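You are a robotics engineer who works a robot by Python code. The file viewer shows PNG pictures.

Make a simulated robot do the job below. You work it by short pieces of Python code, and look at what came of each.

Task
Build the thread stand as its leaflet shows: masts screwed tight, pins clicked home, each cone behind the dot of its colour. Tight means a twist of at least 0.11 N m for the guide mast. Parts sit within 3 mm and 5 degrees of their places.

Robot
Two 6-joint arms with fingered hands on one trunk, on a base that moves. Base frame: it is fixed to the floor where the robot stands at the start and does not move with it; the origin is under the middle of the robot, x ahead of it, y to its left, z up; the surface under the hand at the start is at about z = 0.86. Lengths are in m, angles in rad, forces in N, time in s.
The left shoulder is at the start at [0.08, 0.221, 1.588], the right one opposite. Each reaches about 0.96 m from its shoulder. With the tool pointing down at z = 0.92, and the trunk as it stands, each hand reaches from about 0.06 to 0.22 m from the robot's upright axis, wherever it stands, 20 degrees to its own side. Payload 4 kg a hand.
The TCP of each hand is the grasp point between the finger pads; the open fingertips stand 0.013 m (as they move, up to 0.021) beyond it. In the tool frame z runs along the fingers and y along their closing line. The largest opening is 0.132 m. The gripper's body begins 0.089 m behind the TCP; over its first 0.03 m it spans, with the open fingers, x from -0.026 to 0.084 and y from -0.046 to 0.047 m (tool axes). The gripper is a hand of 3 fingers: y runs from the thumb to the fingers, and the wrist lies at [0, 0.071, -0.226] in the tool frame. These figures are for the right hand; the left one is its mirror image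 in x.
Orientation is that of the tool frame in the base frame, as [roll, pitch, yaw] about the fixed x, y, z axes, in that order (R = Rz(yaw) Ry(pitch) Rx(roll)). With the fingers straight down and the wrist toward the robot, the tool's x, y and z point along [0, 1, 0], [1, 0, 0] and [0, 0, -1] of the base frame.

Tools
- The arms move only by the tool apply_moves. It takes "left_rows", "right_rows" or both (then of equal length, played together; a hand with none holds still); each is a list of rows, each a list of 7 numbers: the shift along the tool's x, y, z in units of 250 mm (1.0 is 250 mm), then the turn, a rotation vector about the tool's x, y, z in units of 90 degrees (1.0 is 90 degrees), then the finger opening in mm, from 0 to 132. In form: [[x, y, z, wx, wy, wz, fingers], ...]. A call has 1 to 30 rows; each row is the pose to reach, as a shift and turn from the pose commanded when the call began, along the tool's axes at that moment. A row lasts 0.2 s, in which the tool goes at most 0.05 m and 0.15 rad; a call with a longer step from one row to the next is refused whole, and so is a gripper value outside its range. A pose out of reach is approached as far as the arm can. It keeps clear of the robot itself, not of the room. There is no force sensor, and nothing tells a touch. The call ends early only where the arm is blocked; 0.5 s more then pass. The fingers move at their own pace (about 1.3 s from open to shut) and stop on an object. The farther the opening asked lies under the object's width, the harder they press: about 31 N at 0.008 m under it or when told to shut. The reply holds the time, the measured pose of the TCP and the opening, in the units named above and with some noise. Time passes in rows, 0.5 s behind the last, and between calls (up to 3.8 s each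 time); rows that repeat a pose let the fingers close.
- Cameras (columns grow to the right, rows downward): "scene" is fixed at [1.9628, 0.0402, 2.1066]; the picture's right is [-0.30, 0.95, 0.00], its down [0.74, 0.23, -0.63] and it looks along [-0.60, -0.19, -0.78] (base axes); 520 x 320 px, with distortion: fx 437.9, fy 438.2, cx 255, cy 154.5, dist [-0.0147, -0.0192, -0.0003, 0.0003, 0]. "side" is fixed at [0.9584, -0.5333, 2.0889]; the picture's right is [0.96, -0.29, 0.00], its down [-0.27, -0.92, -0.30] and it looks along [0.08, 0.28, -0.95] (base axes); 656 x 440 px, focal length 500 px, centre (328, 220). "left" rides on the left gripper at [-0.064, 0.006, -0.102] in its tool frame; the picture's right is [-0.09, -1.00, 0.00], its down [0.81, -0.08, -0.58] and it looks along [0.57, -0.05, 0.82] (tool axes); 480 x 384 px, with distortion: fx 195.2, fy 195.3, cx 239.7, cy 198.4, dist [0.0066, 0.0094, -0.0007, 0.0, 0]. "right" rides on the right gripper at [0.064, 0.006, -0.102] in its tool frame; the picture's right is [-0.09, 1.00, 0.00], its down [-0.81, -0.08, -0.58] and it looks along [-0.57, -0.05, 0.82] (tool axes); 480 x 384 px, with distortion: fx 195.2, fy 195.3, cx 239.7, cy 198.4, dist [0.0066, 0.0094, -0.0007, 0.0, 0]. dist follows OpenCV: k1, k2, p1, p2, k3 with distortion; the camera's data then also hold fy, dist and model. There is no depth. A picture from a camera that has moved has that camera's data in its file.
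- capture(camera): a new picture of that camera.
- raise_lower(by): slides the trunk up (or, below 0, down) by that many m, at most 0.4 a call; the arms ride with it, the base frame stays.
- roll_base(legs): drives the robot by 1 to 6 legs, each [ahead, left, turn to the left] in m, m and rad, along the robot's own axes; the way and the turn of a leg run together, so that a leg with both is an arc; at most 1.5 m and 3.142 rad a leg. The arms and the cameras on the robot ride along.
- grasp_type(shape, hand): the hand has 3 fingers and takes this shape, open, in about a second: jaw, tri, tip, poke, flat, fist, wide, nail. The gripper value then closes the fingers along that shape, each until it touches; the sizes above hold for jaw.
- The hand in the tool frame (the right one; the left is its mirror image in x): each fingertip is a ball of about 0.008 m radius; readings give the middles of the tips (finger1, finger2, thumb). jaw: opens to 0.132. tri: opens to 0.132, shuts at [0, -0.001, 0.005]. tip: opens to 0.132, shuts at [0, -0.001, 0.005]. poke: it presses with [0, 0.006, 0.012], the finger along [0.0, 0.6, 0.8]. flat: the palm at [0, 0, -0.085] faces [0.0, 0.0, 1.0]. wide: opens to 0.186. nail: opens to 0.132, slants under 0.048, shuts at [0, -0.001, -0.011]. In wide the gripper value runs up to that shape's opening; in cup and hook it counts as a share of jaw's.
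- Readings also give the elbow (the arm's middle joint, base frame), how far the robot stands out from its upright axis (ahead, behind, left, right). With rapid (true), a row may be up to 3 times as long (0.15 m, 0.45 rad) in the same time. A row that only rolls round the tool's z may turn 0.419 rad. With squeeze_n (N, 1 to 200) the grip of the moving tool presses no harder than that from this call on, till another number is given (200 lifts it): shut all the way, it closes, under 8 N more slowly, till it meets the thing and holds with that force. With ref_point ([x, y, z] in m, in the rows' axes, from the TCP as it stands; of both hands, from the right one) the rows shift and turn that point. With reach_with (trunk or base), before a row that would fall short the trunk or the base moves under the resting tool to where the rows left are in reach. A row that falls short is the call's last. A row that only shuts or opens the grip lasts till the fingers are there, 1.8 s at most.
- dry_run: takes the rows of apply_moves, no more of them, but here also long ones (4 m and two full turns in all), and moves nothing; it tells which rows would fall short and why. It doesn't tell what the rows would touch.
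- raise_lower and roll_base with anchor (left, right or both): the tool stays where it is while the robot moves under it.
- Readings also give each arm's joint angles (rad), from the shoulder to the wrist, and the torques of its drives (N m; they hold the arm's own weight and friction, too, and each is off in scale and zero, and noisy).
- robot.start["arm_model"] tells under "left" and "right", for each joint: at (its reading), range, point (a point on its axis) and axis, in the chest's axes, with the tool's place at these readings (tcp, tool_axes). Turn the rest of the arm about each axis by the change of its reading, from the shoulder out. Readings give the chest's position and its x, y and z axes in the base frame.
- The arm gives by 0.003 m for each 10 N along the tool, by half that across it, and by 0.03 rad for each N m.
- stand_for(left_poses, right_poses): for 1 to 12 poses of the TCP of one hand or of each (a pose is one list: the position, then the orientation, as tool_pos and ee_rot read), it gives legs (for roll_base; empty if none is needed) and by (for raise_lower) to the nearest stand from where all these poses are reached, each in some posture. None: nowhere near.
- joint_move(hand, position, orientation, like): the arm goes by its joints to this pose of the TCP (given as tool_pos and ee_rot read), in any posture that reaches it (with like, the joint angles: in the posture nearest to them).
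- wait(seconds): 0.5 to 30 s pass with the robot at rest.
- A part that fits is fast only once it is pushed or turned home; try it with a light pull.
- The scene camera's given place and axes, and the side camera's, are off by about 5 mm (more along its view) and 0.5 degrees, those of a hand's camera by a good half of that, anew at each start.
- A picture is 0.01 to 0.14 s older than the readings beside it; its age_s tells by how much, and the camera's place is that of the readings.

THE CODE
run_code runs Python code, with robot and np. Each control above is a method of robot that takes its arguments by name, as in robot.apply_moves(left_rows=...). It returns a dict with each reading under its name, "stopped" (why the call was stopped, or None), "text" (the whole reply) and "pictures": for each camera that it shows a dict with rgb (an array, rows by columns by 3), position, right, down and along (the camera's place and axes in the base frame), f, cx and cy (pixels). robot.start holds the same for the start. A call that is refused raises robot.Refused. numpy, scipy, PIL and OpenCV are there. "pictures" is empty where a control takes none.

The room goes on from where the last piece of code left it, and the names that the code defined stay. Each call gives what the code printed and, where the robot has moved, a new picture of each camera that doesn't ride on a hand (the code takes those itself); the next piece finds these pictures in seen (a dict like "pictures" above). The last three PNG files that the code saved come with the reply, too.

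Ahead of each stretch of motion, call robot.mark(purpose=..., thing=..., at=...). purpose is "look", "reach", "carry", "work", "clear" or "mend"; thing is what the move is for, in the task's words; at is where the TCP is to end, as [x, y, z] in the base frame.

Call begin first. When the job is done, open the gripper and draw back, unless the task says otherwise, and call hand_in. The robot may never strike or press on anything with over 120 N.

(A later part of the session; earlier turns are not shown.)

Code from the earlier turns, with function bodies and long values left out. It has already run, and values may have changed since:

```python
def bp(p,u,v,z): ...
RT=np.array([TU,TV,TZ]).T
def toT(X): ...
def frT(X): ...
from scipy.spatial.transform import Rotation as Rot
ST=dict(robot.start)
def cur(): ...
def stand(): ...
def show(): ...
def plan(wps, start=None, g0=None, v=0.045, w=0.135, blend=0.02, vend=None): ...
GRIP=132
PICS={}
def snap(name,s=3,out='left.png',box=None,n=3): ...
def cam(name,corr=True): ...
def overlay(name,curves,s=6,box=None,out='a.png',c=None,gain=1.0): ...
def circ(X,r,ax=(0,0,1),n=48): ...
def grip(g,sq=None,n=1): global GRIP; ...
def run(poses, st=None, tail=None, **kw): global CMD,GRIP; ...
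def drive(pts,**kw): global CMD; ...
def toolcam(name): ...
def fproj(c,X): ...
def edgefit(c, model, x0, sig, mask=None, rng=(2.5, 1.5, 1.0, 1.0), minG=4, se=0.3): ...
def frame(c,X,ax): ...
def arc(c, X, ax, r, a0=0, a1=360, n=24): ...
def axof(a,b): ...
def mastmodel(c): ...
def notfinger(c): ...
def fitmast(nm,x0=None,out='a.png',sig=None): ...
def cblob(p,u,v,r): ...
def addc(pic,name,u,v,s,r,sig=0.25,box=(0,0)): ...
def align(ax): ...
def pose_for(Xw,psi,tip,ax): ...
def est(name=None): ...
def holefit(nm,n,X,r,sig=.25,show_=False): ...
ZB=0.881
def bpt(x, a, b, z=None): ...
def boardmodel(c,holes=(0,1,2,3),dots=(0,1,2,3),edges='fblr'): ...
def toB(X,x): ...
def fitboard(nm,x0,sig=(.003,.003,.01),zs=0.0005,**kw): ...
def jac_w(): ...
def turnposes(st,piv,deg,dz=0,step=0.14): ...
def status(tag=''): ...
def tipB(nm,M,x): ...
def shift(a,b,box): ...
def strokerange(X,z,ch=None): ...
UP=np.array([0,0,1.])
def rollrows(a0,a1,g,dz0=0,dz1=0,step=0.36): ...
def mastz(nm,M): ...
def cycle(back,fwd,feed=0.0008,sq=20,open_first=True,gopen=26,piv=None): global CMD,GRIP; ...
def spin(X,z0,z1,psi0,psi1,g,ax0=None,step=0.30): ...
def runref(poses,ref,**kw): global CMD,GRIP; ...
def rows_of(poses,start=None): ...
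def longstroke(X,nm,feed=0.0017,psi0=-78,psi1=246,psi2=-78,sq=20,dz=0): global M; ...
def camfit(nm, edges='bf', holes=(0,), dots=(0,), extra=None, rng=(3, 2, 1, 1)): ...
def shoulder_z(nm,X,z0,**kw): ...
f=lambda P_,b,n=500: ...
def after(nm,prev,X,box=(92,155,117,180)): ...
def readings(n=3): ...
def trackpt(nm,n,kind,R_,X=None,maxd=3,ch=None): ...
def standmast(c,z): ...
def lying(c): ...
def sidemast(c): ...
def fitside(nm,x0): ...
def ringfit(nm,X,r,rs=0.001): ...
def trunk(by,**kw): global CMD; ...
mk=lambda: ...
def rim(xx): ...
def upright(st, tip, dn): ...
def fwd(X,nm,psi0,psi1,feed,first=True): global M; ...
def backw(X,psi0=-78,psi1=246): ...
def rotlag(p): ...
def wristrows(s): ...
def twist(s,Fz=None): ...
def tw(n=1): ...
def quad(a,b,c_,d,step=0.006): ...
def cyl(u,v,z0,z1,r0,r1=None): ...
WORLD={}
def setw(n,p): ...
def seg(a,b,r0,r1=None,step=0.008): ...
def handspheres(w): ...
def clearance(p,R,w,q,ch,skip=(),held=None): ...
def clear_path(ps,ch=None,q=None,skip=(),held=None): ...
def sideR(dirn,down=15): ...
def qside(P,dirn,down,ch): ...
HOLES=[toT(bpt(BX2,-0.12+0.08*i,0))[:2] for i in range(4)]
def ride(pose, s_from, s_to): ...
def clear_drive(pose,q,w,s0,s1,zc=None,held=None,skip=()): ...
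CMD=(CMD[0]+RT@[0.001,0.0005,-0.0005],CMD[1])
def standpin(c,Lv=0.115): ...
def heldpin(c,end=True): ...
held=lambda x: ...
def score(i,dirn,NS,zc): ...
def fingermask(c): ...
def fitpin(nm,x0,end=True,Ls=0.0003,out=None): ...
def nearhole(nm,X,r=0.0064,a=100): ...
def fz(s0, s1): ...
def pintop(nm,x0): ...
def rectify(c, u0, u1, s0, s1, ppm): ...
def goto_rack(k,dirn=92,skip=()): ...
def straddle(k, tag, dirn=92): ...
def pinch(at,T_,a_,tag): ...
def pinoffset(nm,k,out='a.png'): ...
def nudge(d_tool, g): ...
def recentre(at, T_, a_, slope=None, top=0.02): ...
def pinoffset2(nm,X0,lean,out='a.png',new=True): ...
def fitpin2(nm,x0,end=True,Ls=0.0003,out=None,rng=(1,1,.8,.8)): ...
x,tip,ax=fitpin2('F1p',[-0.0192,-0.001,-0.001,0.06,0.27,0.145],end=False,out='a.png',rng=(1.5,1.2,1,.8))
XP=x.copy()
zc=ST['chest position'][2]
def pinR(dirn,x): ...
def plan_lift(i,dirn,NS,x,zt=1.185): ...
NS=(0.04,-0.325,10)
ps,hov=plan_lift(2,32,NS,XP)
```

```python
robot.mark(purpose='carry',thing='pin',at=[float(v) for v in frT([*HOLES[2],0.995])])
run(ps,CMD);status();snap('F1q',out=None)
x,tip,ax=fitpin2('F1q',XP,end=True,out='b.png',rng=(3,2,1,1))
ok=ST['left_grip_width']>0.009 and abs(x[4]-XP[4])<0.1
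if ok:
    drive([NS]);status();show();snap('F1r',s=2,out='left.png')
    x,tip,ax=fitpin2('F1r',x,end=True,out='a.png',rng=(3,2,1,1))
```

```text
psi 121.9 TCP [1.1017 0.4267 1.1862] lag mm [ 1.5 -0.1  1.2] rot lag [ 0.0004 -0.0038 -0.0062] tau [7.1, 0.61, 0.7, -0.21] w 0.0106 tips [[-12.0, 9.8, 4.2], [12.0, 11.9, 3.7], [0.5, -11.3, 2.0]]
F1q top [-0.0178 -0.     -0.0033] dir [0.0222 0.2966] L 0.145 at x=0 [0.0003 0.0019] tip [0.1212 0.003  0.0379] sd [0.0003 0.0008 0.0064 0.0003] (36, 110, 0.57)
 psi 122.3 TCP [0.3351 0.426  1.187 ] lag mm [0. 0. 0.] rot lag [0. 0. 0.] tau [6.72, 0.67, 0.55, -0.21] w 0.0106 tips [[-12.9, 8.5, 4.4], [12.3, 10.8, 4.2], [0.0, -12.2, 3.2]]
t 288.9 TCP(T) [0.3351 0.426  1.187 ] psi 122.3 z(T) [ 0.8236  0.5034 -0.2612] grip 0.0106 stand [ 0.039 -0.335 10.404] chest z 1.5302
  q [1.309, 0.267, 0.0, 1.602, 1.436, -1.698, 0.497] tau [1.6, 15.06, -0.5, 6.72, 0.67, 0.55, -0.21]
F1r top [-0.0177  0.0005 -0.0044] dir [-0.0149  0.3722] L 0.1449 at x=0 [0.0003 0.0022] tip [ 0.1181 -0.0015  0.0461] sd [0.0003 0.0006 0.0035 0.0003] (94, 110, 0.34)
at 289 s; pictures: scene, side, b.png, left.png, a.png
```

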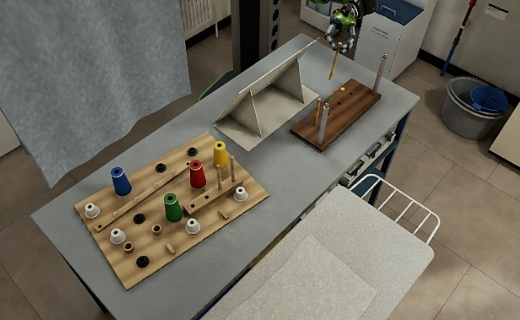

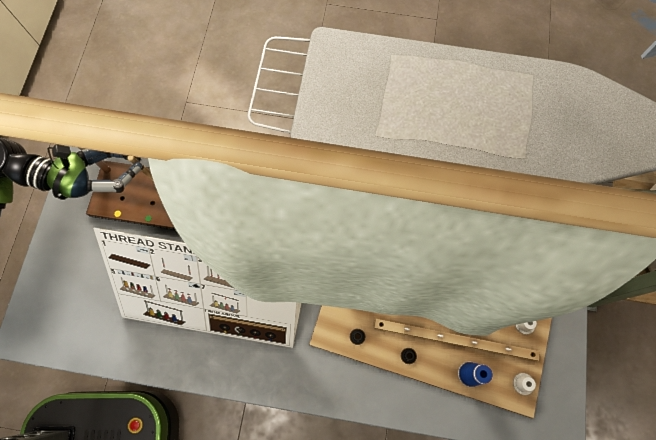

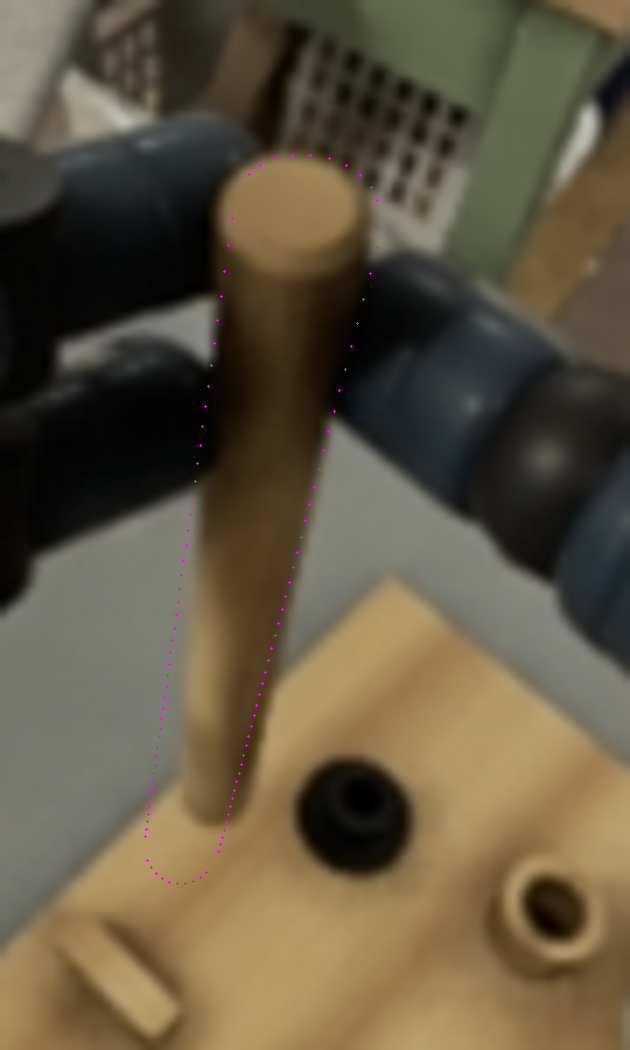

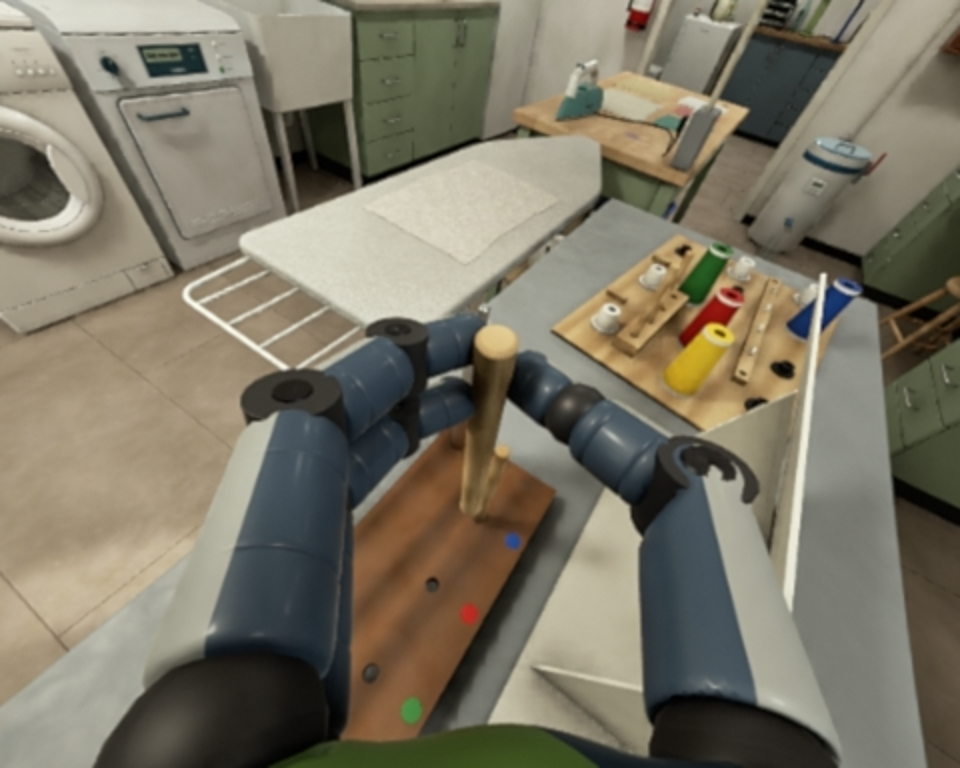

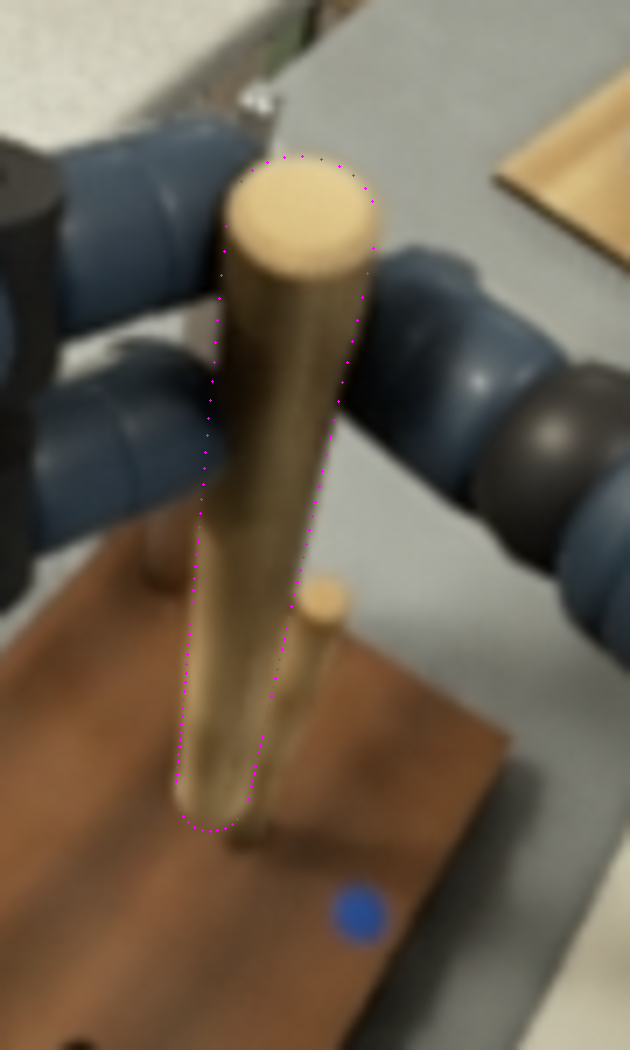

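```python
XP=x.copy()
def holefit(nm,i,rng=(4,3,2,1,1),out=None):
    c=cam(nm);X=frT([*HOLES[i],ZB])
    def m(x): return [arc(c,[x[0],x[1],ZB],[0,0,-1],0.0064,0,360,28)]
    x,sd,info=edgefit(c,m,X[:2],[.004,.004],rng=rng);X=np.array([*x,ZB]);print('hole',i+1,toT(X),'vs',HOLES[i],info);return X
Hs=[holefit('F1r',i) for i in (1,2)]
overlay('F1r',[circ(h,0.0064) for h in Hs],6,(160,250,280,370),'a.png')
def plan_hover(H,x,dirn,h=0.012,st=None):
    st=st or CMD
    R,ax=pinR(dirn,x);tipT=np.array(x[:3])+ax*0.145
    P=H+h*UP-R@tipT
    ps=plan([(P+0.07*UP,R,GRIP),(P,R,GRIP)],start=st,v=0.04,blend=0.02)
    print(clear_path(ps,held=held(x))[0]);return ps
ps=plan_hover(Hs[1],XP,32,st=est('F1r'))
print([toT(p[0]) for p in ps])
```

```text
hole 2 [0.2643 0.4358 0.881 ] vs [0.2661 0.435 ] (28, 28, 0.31)
hole 3 [0.3447 0.4367 0.881 ] vs [0.3461 0.4363] (28, 28, 0.11)
{'n': 6, 'err': 0.0, 'margin': 0.32, 'q4': 1.11, 'clear': (0.0301, 'leaflet'), 'at': 2}
[array([0.3366, 0.4275, 1.1689]), array([0.3394, 0.4308, 1.1356]), array([0.3421, 0.4341, 1.1022]), array([0.3431, 0.4353, 1.0686]), array([0.3431, 0.4353, 1.035 ]), array([0.3431, 0.4353, 1.0199])]
at 289 s; pictures: a.png
```

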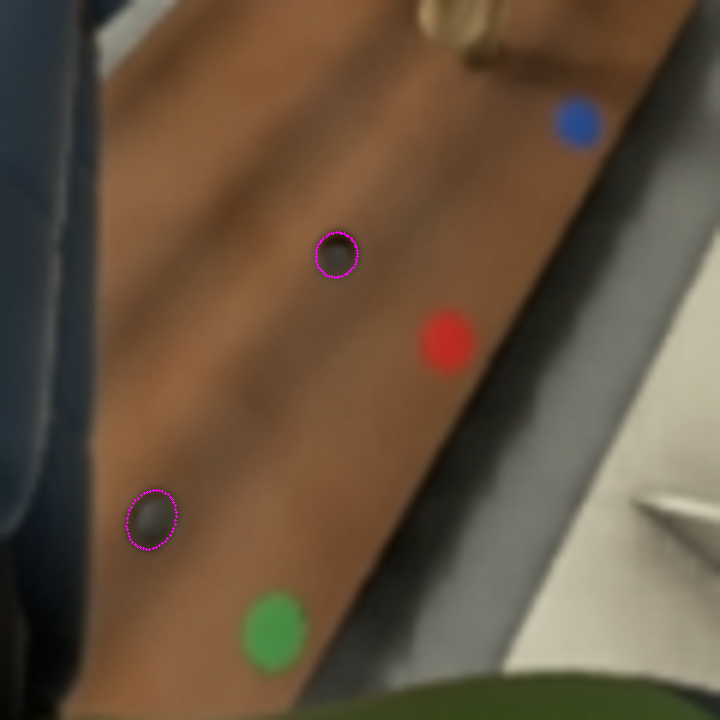

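```python
H3=Hs[1];robot.mark(purpose='carry',thing='pin',at=[float(v) for v in ps[-1][0]])
run(ps,est('F1r'));status();FREE=dict(ST)
def hovercheck(nm,x0,H,new=True):
    if new: snap(nm,out=None)
    x,tip,ax=fitpin2(nm,x0,end=True,rng=(2.5,1.5,1,1));c=cam(nm)
    Hn,info=nearhole(nm,H);tw=c['t']+c['R']@tip;aw=c['R']@ax
    print('tip',toT(tw),'axis',aw@RT,'hole',toT(Hn),info,'err(T)',(Hn-tw)@RT)
    overlay(nm,[c['t']+a@c['R'].T for a,_ in heldpin(toolcam(nm),True)(x)]+[circ(Hn,0.0064)],10,(205,215,265,285),'a.png')
    return x,tip,ax,Hn,tw,aw
x,tip,ax,Hn,tw,aw=hovercheck('F1s',XP,H3)
```

```text
psi 121.9 TCP [0.3458 0.4358 1.0208] lag mm [2.7 0.5 0.9] rot lag [ 0.0037  0.0024 -0.0014] tau [6.87, 0.67, 0.09, -0.19] w 0.0106 tips [[-12.9, 8.5, 4.4], [12.3, 10.8, 4.2], [0.0, -12.2, 3.2]]
F1s top [-0.0177  0.0006 -0.0047] dir [-0.0178  0.3893] L 0.1449 at x=0 [0.0003 0.0022] tip [ 0.1173 -0.0018  0.0479] sd [0.0003 0.0006 0.0032 0.0003] (93, 110, 0.23)
tip [0.349  0.4382 0.8935] axis [ 0.0128  0.0093 -0.9999] hole [0.3457 0.437  0.881 ] (20, 20, 0.09) err(T) [-0.0033 -0.0012 -0.0125]
at 292 s; pictures: scene, side, a.png
```

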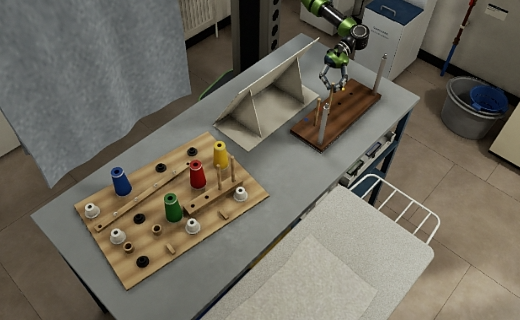

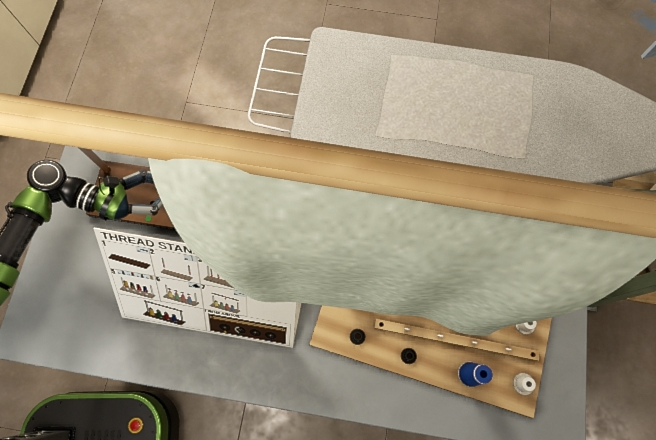

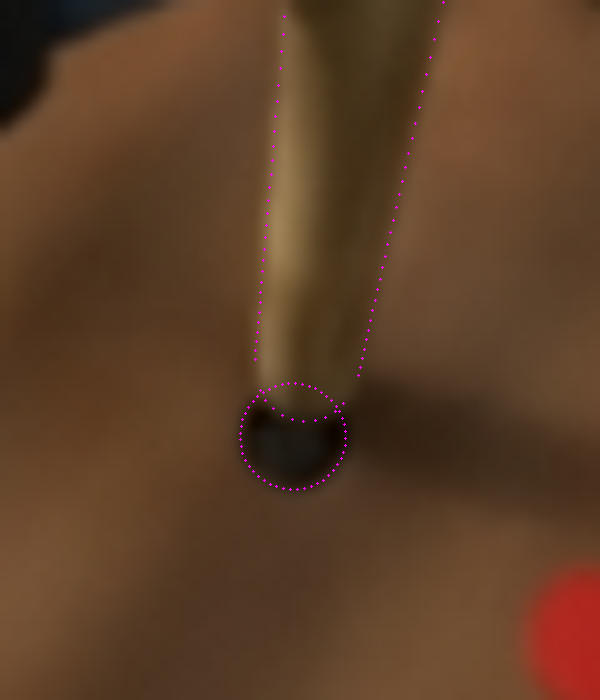

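```python
def tipmove(tip,aw,dW,straight=True,n=2,g=None):
    # move the held part's tip by dW (base frame) from the commanded pose, setting its axis upright
    g=GRIP if g is None else g
    Rc_=np.eye(3)
    if straight:
        v=np.cross(aw,-UP);Rc_=Rot.from_rotvec(v).as_matrix()
    R=Rc_@CMD[1];t=CMD[0]+CMD[1]@tip
    lat=np.array([dW[0],dW[1],0]);ver=np.array([0,0,dW[2]])
    ps=[(t+lat+ver*(k+1)/n-R@tip,R,g) for k in range(n)]
    return ps
e=Hn-tw
ps=tipmove(tip,aw,e+0.003*UP)
run(ps,CMD);status()
x,tip,ax,Hn,tw,aw=hovercheck('F1t',x,Hn)
```

```text
psi 121.9 TCP [0.345 0.435 1.011] lag mm [ 3.5 -0.3  0.6] rot lag [ 0.0002  0.0007 -0.0014] tau [6.24, 0.53, 0.2, -0.2] w 0.0106 tips [[-12.9, 8.5, 4.4], [12.3, 10.8, 4.2], [0.0, -12.2, 3.2]]
F1t top [-0.0177  0.0006 -0.0043] dir [-0.0157  0.3685] L 0.1449 at x=0 [0.0003 0.0022] tip [ 0.1183 -0.0016  0.0458] sd [0.0003 0.0006 0.0032 0.0003] (92, 110, 0.27)
tip [0.3442 0.4345 0.8839] axis [-0.0157 -0.0117 -0.9998] hole [0.3463 0.4347 0.881 ] (16, 20, 0.47) err(T) [ 0.002   0.0002 -0.0029]
at 292 s; pictures: scene, side, a.png
```

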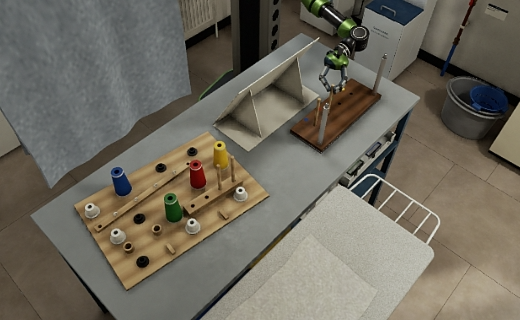

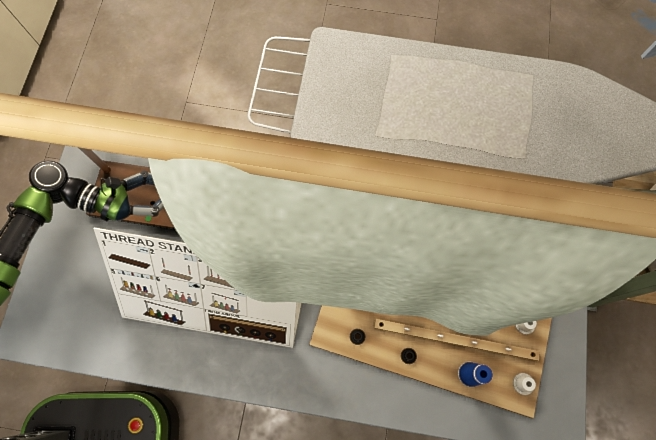

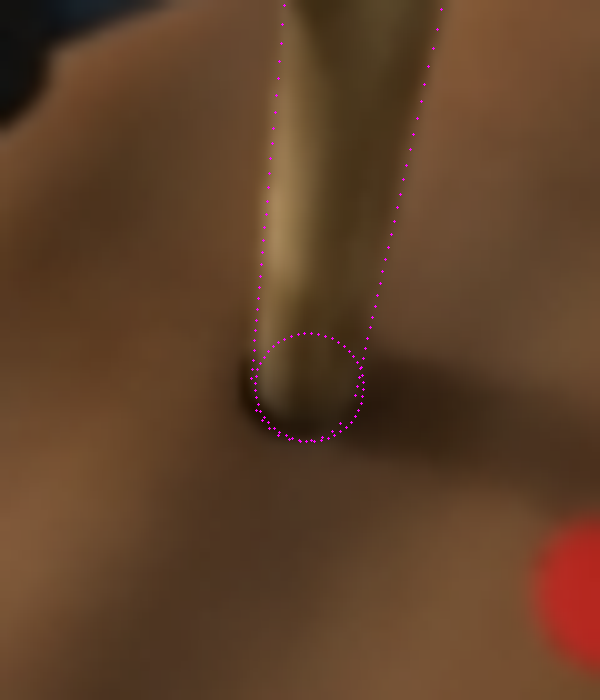

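```python
def dotfit(nm,X,r=0.008):
    c=cam(nm)
    def m(x): return [arc(c,[x[0],x[1],ZB],[0,0,-1],x[2],0,360,32)]
    x,sd,info=edgefit(c,m,[X[0],X[1],r],[.004,.004,.002],rng=(4,3,2,1,1));return np.array([x[0],x[1],ZB]),x[2],info
c=cam('F1r');D0=bp(c,160+448/6,250+342/6,ZB);print(toT(D0))
for nm in ('F1r','F1s','F1t'):
    D,r,info=dotfit(nm,D0);print(nm,toT(D),r,info);globals()['D_'+nm]=D
xs,tips,axs_=fitpin2('F1s',XP,end=True,rng=(2.5,1.5,1,1));Hs_,_=nearhole('F1s',H3)
DOFF=Hs_-D_F1s;print('hole-dot',DOFF@RT,(H3-D_F1r)@RT)
c=cam('F1t');Hn=D_F1t+DOFF;tw=c['t']+c['R']@tips;aw=c['R']@axs_;print('tip',toT(tw),aw@RT,'err',(Hn-tw)@RT)
overlay('F1t',[c['t']+a@c['R'].T for a,_ in heldpin(toolcam('F1t'),True)(xs)]+[circ(Hn,0.0064)],14,(215,230,255,270),'a.png',gain=1.6);None
```

```text
[0.3452 0.3933 0.881 ]
F1r [0.3453 0.3943 0.881 ] 0.007737944711930642 (32, 32, 0.11)
F1s [0.3466 0.3949 0.881 ] 0.0077078554880612524 (32, 32, 0.21)
F1t [0.3463 0.3941 0.881 ] 0.007860687735923987 (32, 32, 0.14)
F1s top [-0.0177  0.0006 -0.0047] dir [-0.0178  0.3893] L 0.1449 at x=0 [0.0003 0.0022] tip [ 0.1173 -0.0018  0.0479] sd [0.0003 0.0006 0.0032 0.0003] (93, 110, 0.23)
hole-dot [-0.0009  0.0421  0.    ] [-0.0006  0.0423  0.    ]
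tip [0.3464 0.4355 0.884 ] [ 0.0007 -0.0037 -1.    ] err [-0.0009  0.0007 -0.003 ]
at 292 s; pictures: a.png
```

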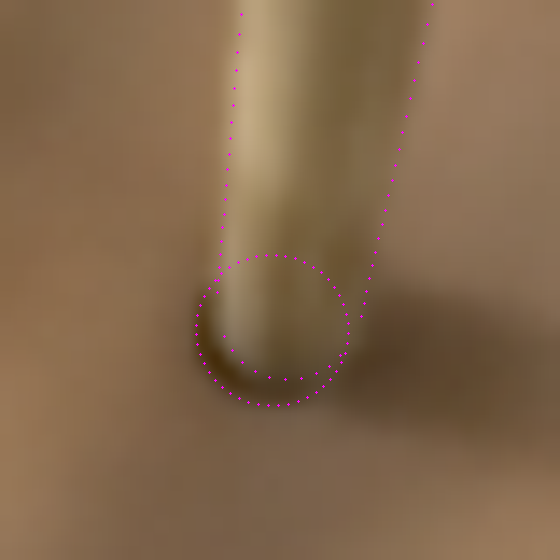

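```python
e=Hn-tw;lat=np.array([e[0],e[1],0])
P0=CMD[0].copy();R0=CMD[1].copy()
robot.mark(purpose='work',thing='pin',at=[float(v) for v in P0+lat-0.013*UP])
run([(P0+lat-0.0005*UP,R0,GRIP),(P0+lat-0.004*UP,R0,GRIP),(P0+lat-0.007*UP,R0,GRIP)],CMD);status()
def pinstate(nm,x0,i):
    snap(nm,out=None);x,tip,ax=fitpin2(nm,x0,end=False,rng=(2,1.5,1,1));c=cam(nm)
    D,r,info=dotfit(nm,frT([*HOLES[i],ZB])-DOFF);top=c['t']+c['R']@x[:3]
    print('   top(T)',toT(top),'top-hole',(top-D-DOFF)@RT,'axis',(c['R']@ax)@RT,'Fz %.1f'%fz(FREE,ST))
    overlay(nm,[circ(D+DOFF,0.0064)],8,(195,140,285,280),'a.png',gain=1.4);return x,top-D-DOFF
x,dt=pinstate('F1u',xs,2)
```

```text
psi 121.9 TCP [0.3424 0.4372 1.0042] lag mm [1.8 1.2 0.8] rot lag [ 0.     -0.0005 -0.0012] tau [4.88, 0.09, 0.17, -0.05] w 0.0106 tips [[-12.9, 8.5, 4.4], [12.3, 10.8, 4.2], [0.0, -12.2, 3.2]]
F1u top [-0.0179  0.0006 -0.0047] dir [-0.0201  0.3783] L 0.1449 at x=0 [0.0003 0.0021] tip [ 0.1176 -0.0021  0.0465] sd [0.0003 0.0007 0.0104 0.0003] (80, 100, 0.18)
   top(T) [0.3441 0.4378 1.0227] top-hole [-0.0013  0.0006  0.1417] axis [-0.0053 -0.0107 -0.9999] Fz 2.8
at 294 s; pictures: scene, side, a.png
```

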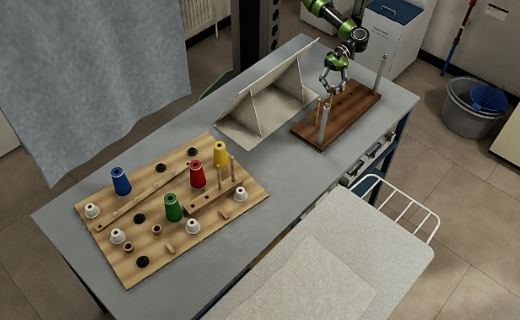

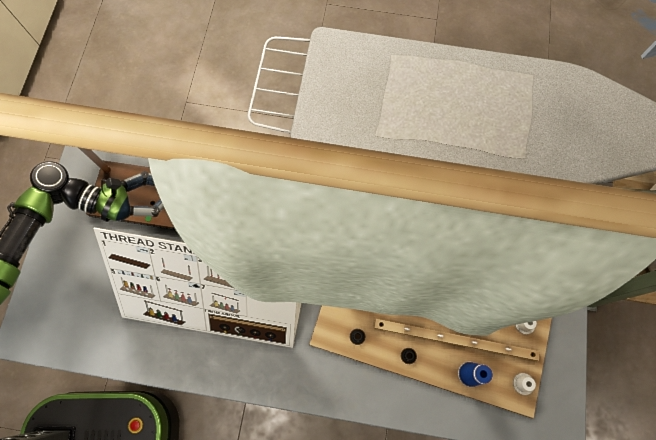

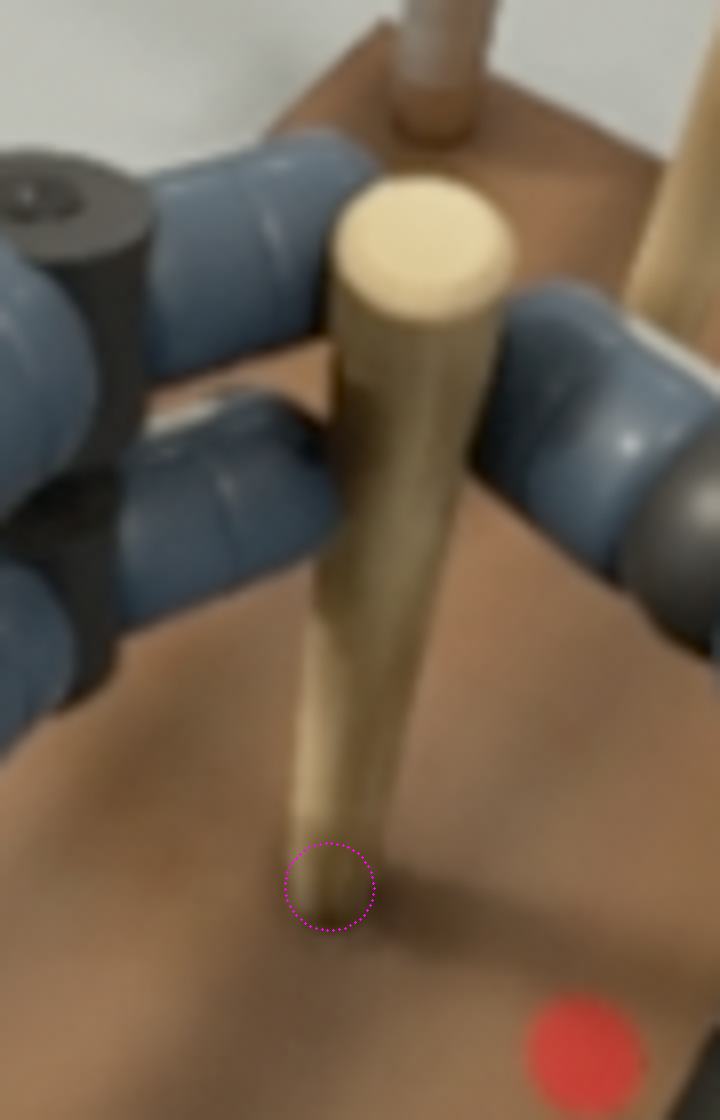

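```python
for k in ['E7','E8','E9','E10','E11','E12','E13']:
    s=PICS[k]['st'];print(k,s['clock'],'%.1f'%fz(PICS['E6']['st'],s),toT(s['left_tool_pos']),s['left_joint torques'])
print(toT(CMD[0]),toT(cur()[0]))
```

```text
E7 249.2 3.8 [0.4224 0.437  1.0018] [2.04, 14.28, -0.1, 4.4, -0.12, 0.28, 0.1]
E8 250.1 10.1 [0.4217 0.436  0.9979] [1.96, 9.99, -0.21, 1.94, -1.31, 0.52, 0.74]
E9 251.0 15.6 [0.422  0.4345 0.9932] [1.33, 7.59, -0.39, -0.97, -2.37, 0.69, 1.2]
E10 252.0 21.8 [0.4231 0.4398 0.9917] [2.21, 3.48, -0.89, -3.45, -3.61, 0.87, 1.71]
E11 252.9 3.7 [0.4248 0.4368 0.9914] [2.19, 13.49, -0.6, 4.62, -0.05, -0.03, 0.15]
E12 253.5 -5.0 [0.4232 0.4373 0.9907] [1.97, 18.74, -0.63, 8.25, 1.74, -0.32, -0.53]
E13 255.5 0.3 [0.4278 0.4359 0.9931] [2.09, 15.49, -0.22, 6.31, 0.59, 0.03, -0.16]
[0.3406 0.4361 1.0034] [0.3424 0.4372 1.0042]
at 294 s; pictures: none, as the robot has not moved
```

```python
P0=CMD[0].copy();R0=CMD[1].copy();PN=P0.copy()
ff=RT@np.array([0.0012,0.0013,0])
run([(P0+(ff-0.0155*UP)*k/4,R0,GRIP) for k in (1,2,3,4)],CMD);status()
x,dt=pinstate('F1v',x,2)
```

```text
psi 121.8 TCP [0.3454 0.4381 0.9876] lag mm [ 3.7  0.7 -0.3] rot lag [ 0.0004 -0.0003 -0.0033] tau [5.54, 0.23, -0.07, -0.02] w 0.0066 tips [[-12.1, 3.7, 0.9], [11.9, 3.1, 0.8], [0.1, -5.5, 0.4]]
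F1v top [-0.019   0.0015 -0.0034] dir [-0.0495  0.4524] L 0.1449 at x=0 [0.0006 0.0052] tip [ 0.1128 -0.005   0.0562] sd [0.0004 0.0008 0.0187 0.0003] (29, 100, 0.45)
   top(T) [0.3474 0.4402 1.006 ] top-hole [0.002  0.0038 0.125 ] axis [ 0.0618 -0.001  -0.9981] Fz 2.2
at 295 s; pictures: scene, side, a.png
```

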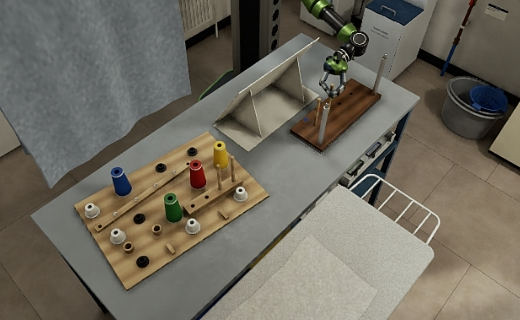

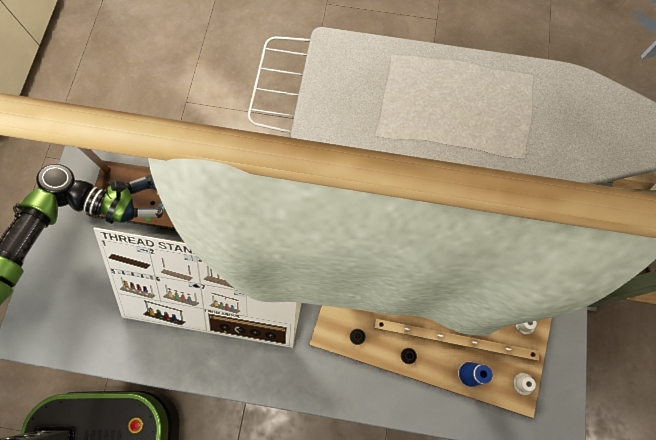

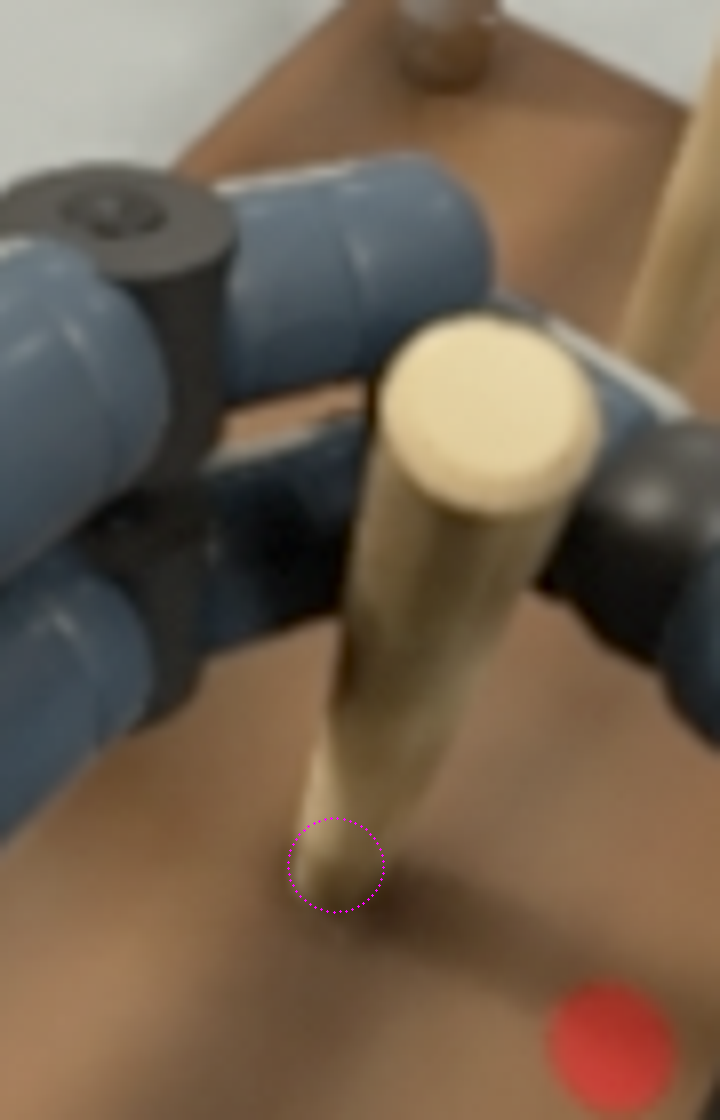

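```python
x,tip,ax=fitpin2('F1v',[-0.02,-0.0005,-0.025,0.0,0.5,0.145],end=False,out='a.png',rng=(8,6,4,3,2,1,1))
x,tip,ax=fitpin2('F1v',x,end=False,out='a.png',rng=(3,2,1,1))
c=cam('F1v');print(toT(c['t']+c['R']@x[:3]),toT(c['t']+c['R']@tip),(c['R']@ax)@RT)
snap('F1w',s=2,out='left.png');None
```

```text
F1v top [-0.0198 -0.0023 -0.0287] dir [0.0009 0.556 ] L 0.145 at x=0 [-0.0022 -0.0177] tip [ 0.107  -0.0021  0.0418] sd [0.0002 0.0004 0.0079 0.0003] (89, 100, 0.31)
F1v top [-0.0202 -0.0021 -0.0297] dir [-0.0022  0.5708] L 0.145 at x=0 [-0.0022 -0.0181] tip [ 0.1057 -0.0024  0.0422] sd [0.0002 0.0004 0.0076 0.0003] (89, 100, 0.31)
[0.329  0.4244 1.0167] [0.3462 0.4367 0.8732] [ 0.1185  0.0849 -0.9893]
at 295 s; pictures: a.png, left.png
```

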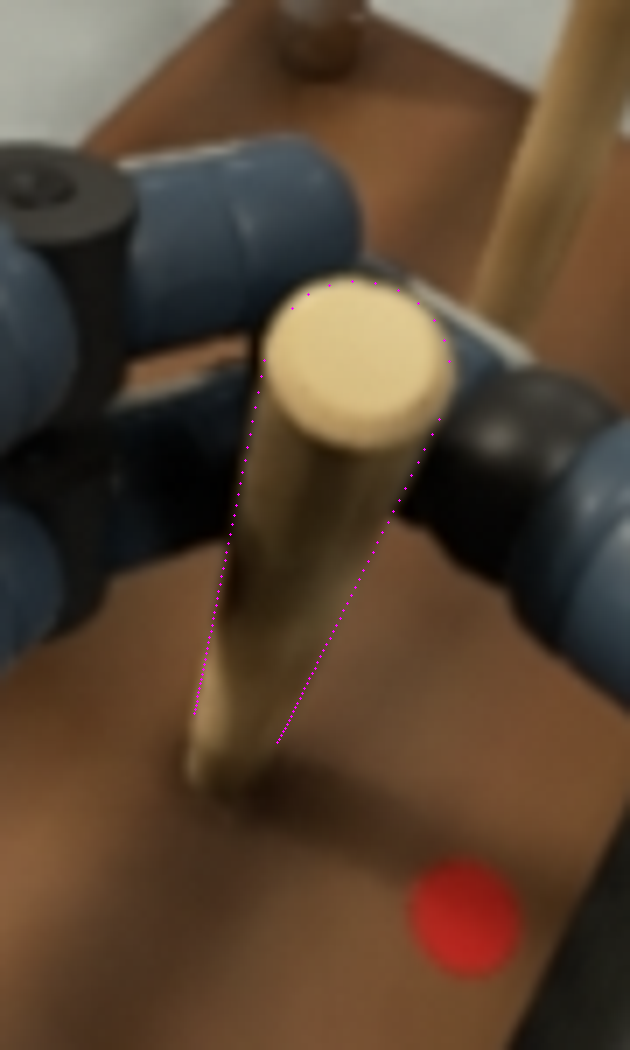

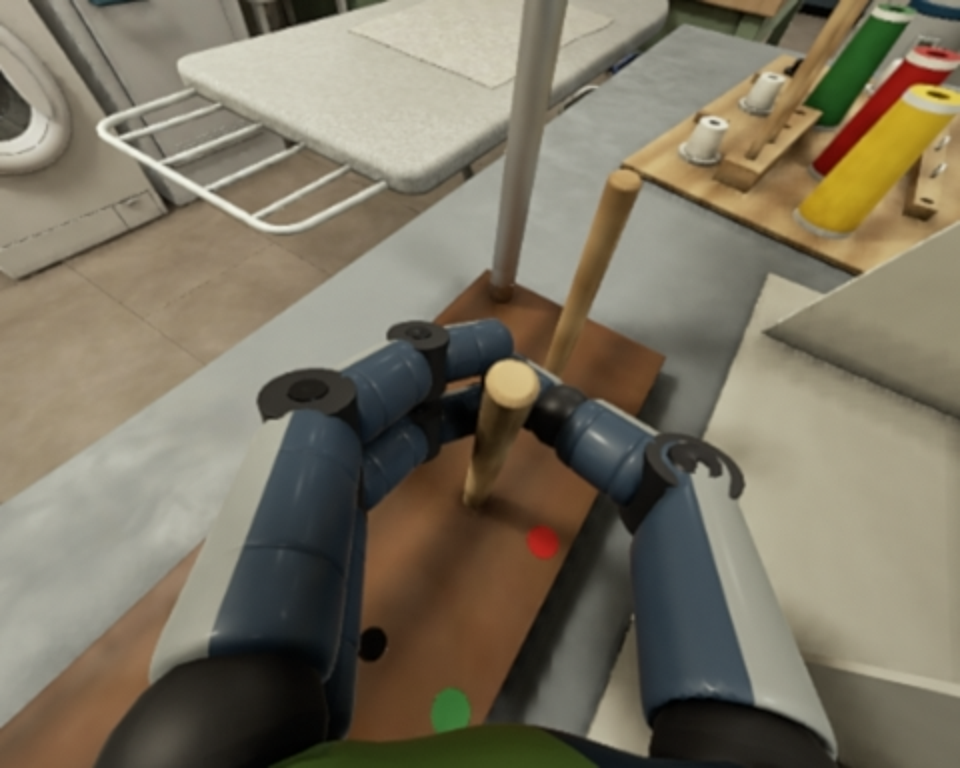

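```python
topW=c['t']+c['R']@x[:3];aW=c['R']@ax
G=topW+aW*0.022
for dn in (2,5,8):
    Rg=sideR(32,dn);P=G-Rg@np.array([0,0.0003,0.0053])
    ps=plan([(P,Rg,28)],start=(c['t'],c['R']),g0=28,v=0.02,w=0.1)
    a_t=aW@Rg
    print(dn,clear_path(ps)[0],clear_path(ps)[1],'slope',a_t[1:]/a_t[0])
    # pin in the tool frame along the way
    print([np.round(((topW-p)@R-(aW@R)*((topW-p)@R)[0]/(aW@R)[0])*1000,1)[1:].tolist()+[round(((topW-p)@R)[0]*1000,1)] for p,R,g in ps])
```

```text
2 {'n': 5, 'err': 0.0, 'margin': 0.37, 'q4': 0.69, 'clear': (0.0501, 'mast1:arm'), 'at': 0} [ 1.3361  0.3962  0.      0.6853  1.5039 -1.637  -0.4715] slope [0.0093 0.183 ]
[[-1.8, -14.4, np.float64(-21.5)], [-1.2, -8.2, np.float64(-23.0)], [-0.6, -2.5, np.float64(-23.3)], [0.0, 2.9, np.float64(-22.4)], [0.3, 5.3, np.float64(-21.6)]]
5 {'n': 4, 'err': 0.0, 'margin': 0.38, 'q4': 0.78, 'clear': (0.051, 'mast1:arm'), 'at': 0} [ 1.3347  0.3634  0.      0.7796  1.4716 -1.6244 -0.3786] slope [0.0094 0.2376]
[[-1.7, -13.3, np.float64(-21.6)], [-0.9, -5.3, np.float64(-22.7)], [-0.1, 2.1, np.float64(-22.2)], [0.3, 5.3, np.float64(-21.4)]]
8 {'n': 4, 'err': 0.0, 'margin': 0.39, 'q4': 0.86, 'clear': (0.0506, 'mast1:arm'), 'at': 0} [ 1.3323  0.3391  0.      0.8572  1.4372 -1.6151 -0.2935] slope [0.0096 0.2937]
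[[-1.7, -13.4, np.float64(-21.3)], [-0.9, -5.4, np.float64(-22.2)], [-0.1, 2.1, np.float64(-21.8)], [0.3, 5.3, np.float64(-21.1)]]
at 295 s; pictures: none, as the robot has not moved
```

```python
Rg=sideR(32,1);P=G-Rg@np.array([0,0.0003,0.0053]);st=(c['t'],c['R'])
ps=[(st[0],st[1],28)]+plan([(P,Rg,26)],start=st,g0=28,v=0.02,w=0.12)
robot.mark(purpose='mend',thing='pin',at=[float(v) for v in P])
run(ps,st);status();snap('F1x',s=2,out='left.png')
x,tip,ax=fitpin2('F1x',[-0.0217,0,0.0017,0.01,0.165,0.145],end=False,out='a.png',rng=(4,3,2,1,1))
c=cam('F1x');print(toT(c['t']+c['R']@x[:3]),toT(c['t']+c['R']@tip),(c['R']@ax)@RT)
```

```text
psi 121.9 TCP [0.327  0.4239 0.996 ] lag mm [-0.2  0.7  1. ] rot lag [-0.0014 -0.0006 -0.0009] tau [4.85, 0.65, -0.39, -0.28] w 0.027 tips [[-12.0, 21.4, 5.4], [11.7, 20.3, 4.3], [-0.3, -21.9, 3.4]]
F1x top [-0.0202  0.0001  0.004 ] dir [0.0027 0.1957] L 0.145 at x=0 [0.0002 0.008 ] tip [0.1221 0.0005 0.0318] sd [0.0003 0.0008 0.0119 0.0003] (83, 100, 0.32)
[0.3307 0.4257 1.0159] [0.3521 0.4392 0.8731] [ 0.1479  0.0933 -0.9846]
at 297 s; pictures: scene, side, left.png, a.png
```

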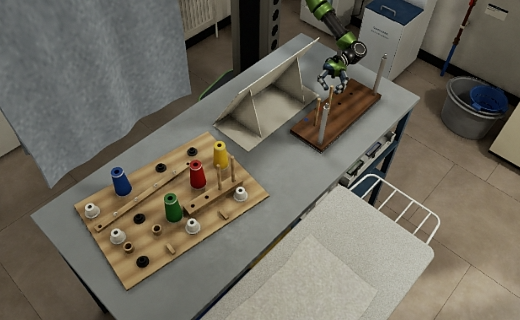

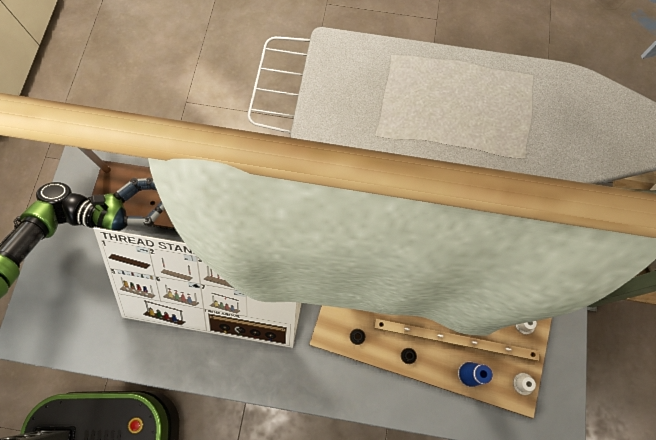

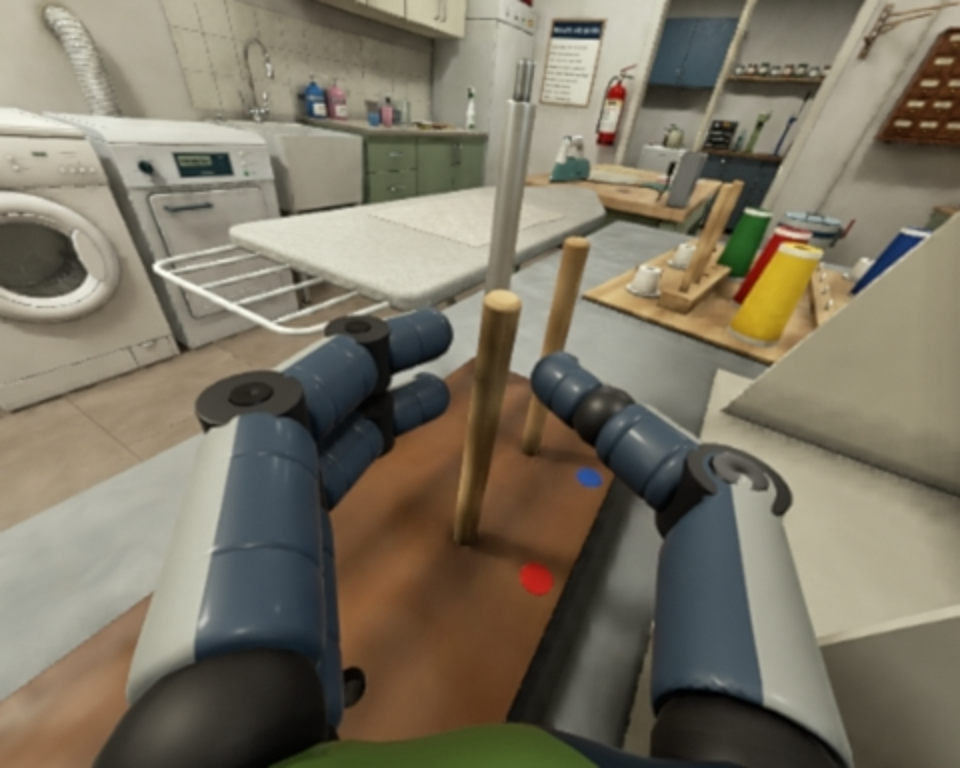

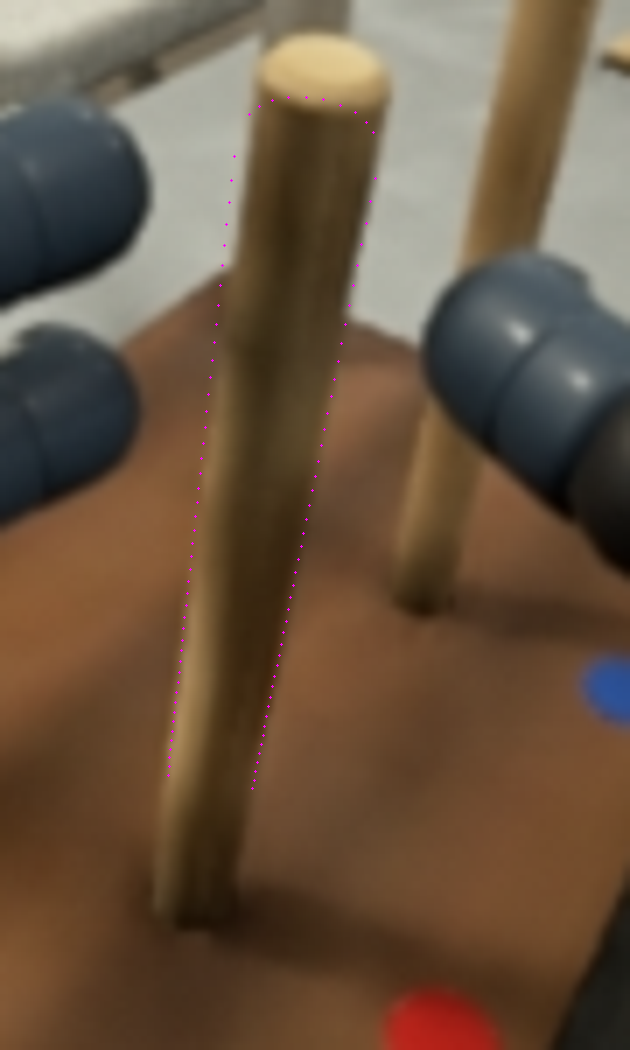

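```python
x,tip,ax=fitpin2('F1x',[-0.0215,-0.001,0.02,0.0,0.03,0.145],end=False,out='a.png',rng=(4,3,2,1,1))
x,tip,ax=fitpin2('F1x',x,end=False,out='a.png',rng=(2,1.5,1,1))
c=cam('F1x');print(toT(c['t']+c['R']@x[:3]),toT(c['t']+c['R']@tip),(c['R']@ax)@RT)
D,r,info=dotfit('F1x',frT([*HOLES[2],ZB])-DOFF);print(toT(D+DOFF),r,info)
# pin 4 in the same picture
xq,sd,info=edgefit(c,standpin(c,0.12),[*frT([*HOLES[3],1.016]),0,0,0.006],[.003,.003,.003,.02,.02,.00005],fingermask(c),rng=(3,2,1.5,1,1));print('pin4',toT(xq[:3]),xq[3:5],sd[:3],info)
```

```text
F1x top [-0.0215 -0.0019  0.0179] dir [0.0279 0.0202] L 0.145 at x=0 [-0.0013  0.0183] tip [0.1234 0.0022 0.0208] sd [0.0002 0.0007 0.0123 0.0003] (91, 100, 0.24)
F1x top [-0.0218 -0.0018  0.0169] dir [0.0262 0.0335] L 0.145 at x=0 [-0.0012  0.0176] tip [0.1231 0.002  0.0217] sd [0.0002 0.0007 0.0122 0.0003] (92, 100, 0.24)
[0.3426 0.4308 1.0173] [0.3427 0.4351 0.8723] [ 0.0007  0.0292 -0.9996]
[0.3463 0.4366 0.881 ] 0.007913905519684652 (32, 32, 0.2)
pin4 [0.43   0.439  1.0177] [-0.0063 -0.0001] [0.0019 0.0003 0.0004] (58, 70, 0.3)
at 297 s; pictures: a.png
```

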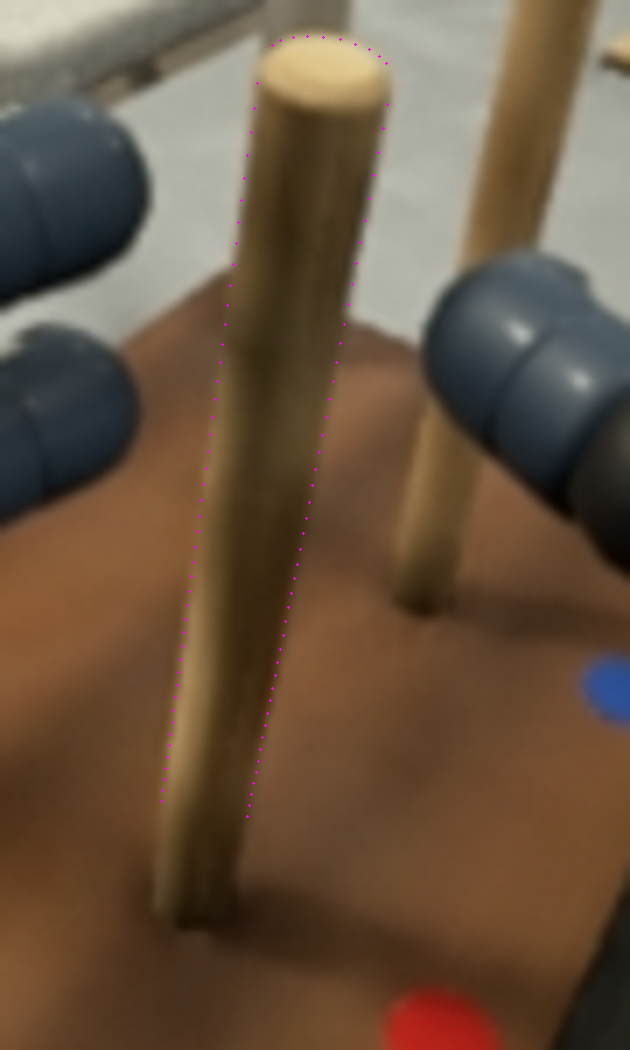

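```python
d=np.array([0.0,-0.0014,0.0122]);P=CMD[0]+CMD[1]@d
robot.mark(purpose='mend',thing='pin',at=[float(v) for v in P])
run([(CMD[0]+CMD[1]@d*0.6,CMD[1],26),(P,CMD[1],26)],CMD);status();snap('F1y',out=None)
x,tip,ax=fitpin2('F1y',[-0.0218,-0.0004,0.0047,0.026,0.0335,0.145],end=False,out='a.png',rng=(2.5,1.5,1,1))
c=cam('F1y');print(toT(c['t']+c['R']@x[:3]),toT(c['t']+c['R']@tip),(c['R']@ax)@RT)
D,r,info=dotfit('F1y',frT([*HOLES[2],ZB])-DOFF);print(toT(D+DOFF),r,info)
```

```text
psi 121.9 TCP [0.3371 0.4297 0.9945] lag mm [-1.3  1.2 -0.3] rot lag [-0.0027 -0.0016 -0.0009] tau [5.43, 0.53, -0.2, -0.19] w 0.0268 tips [[-12.0, 21.4, 5.4], [11.7, 20.3, 4.3], [-0.3, -21.9, 3.4]]
F1y top [-0.0221 -0.0009  0.0046] dir [0.0256 0.0481] L 0.145 at x=0 [-0.0003  0.0056] tip [0.1227 0.0028 0.0115] sd [0.0002 0.0006 0.0108 0.0003] (95, 100, 0.23)
[0.3411 0.4311 1.017 ] [0.3433 0.4361 0.8721] [ 0.0146  0.0347 -0.9993]
[0.3457 0.4373 0.881 ] 0.007914755487235057 (32, 32, 0.24)
at 298 s; pictures: scene, side, a.png
```

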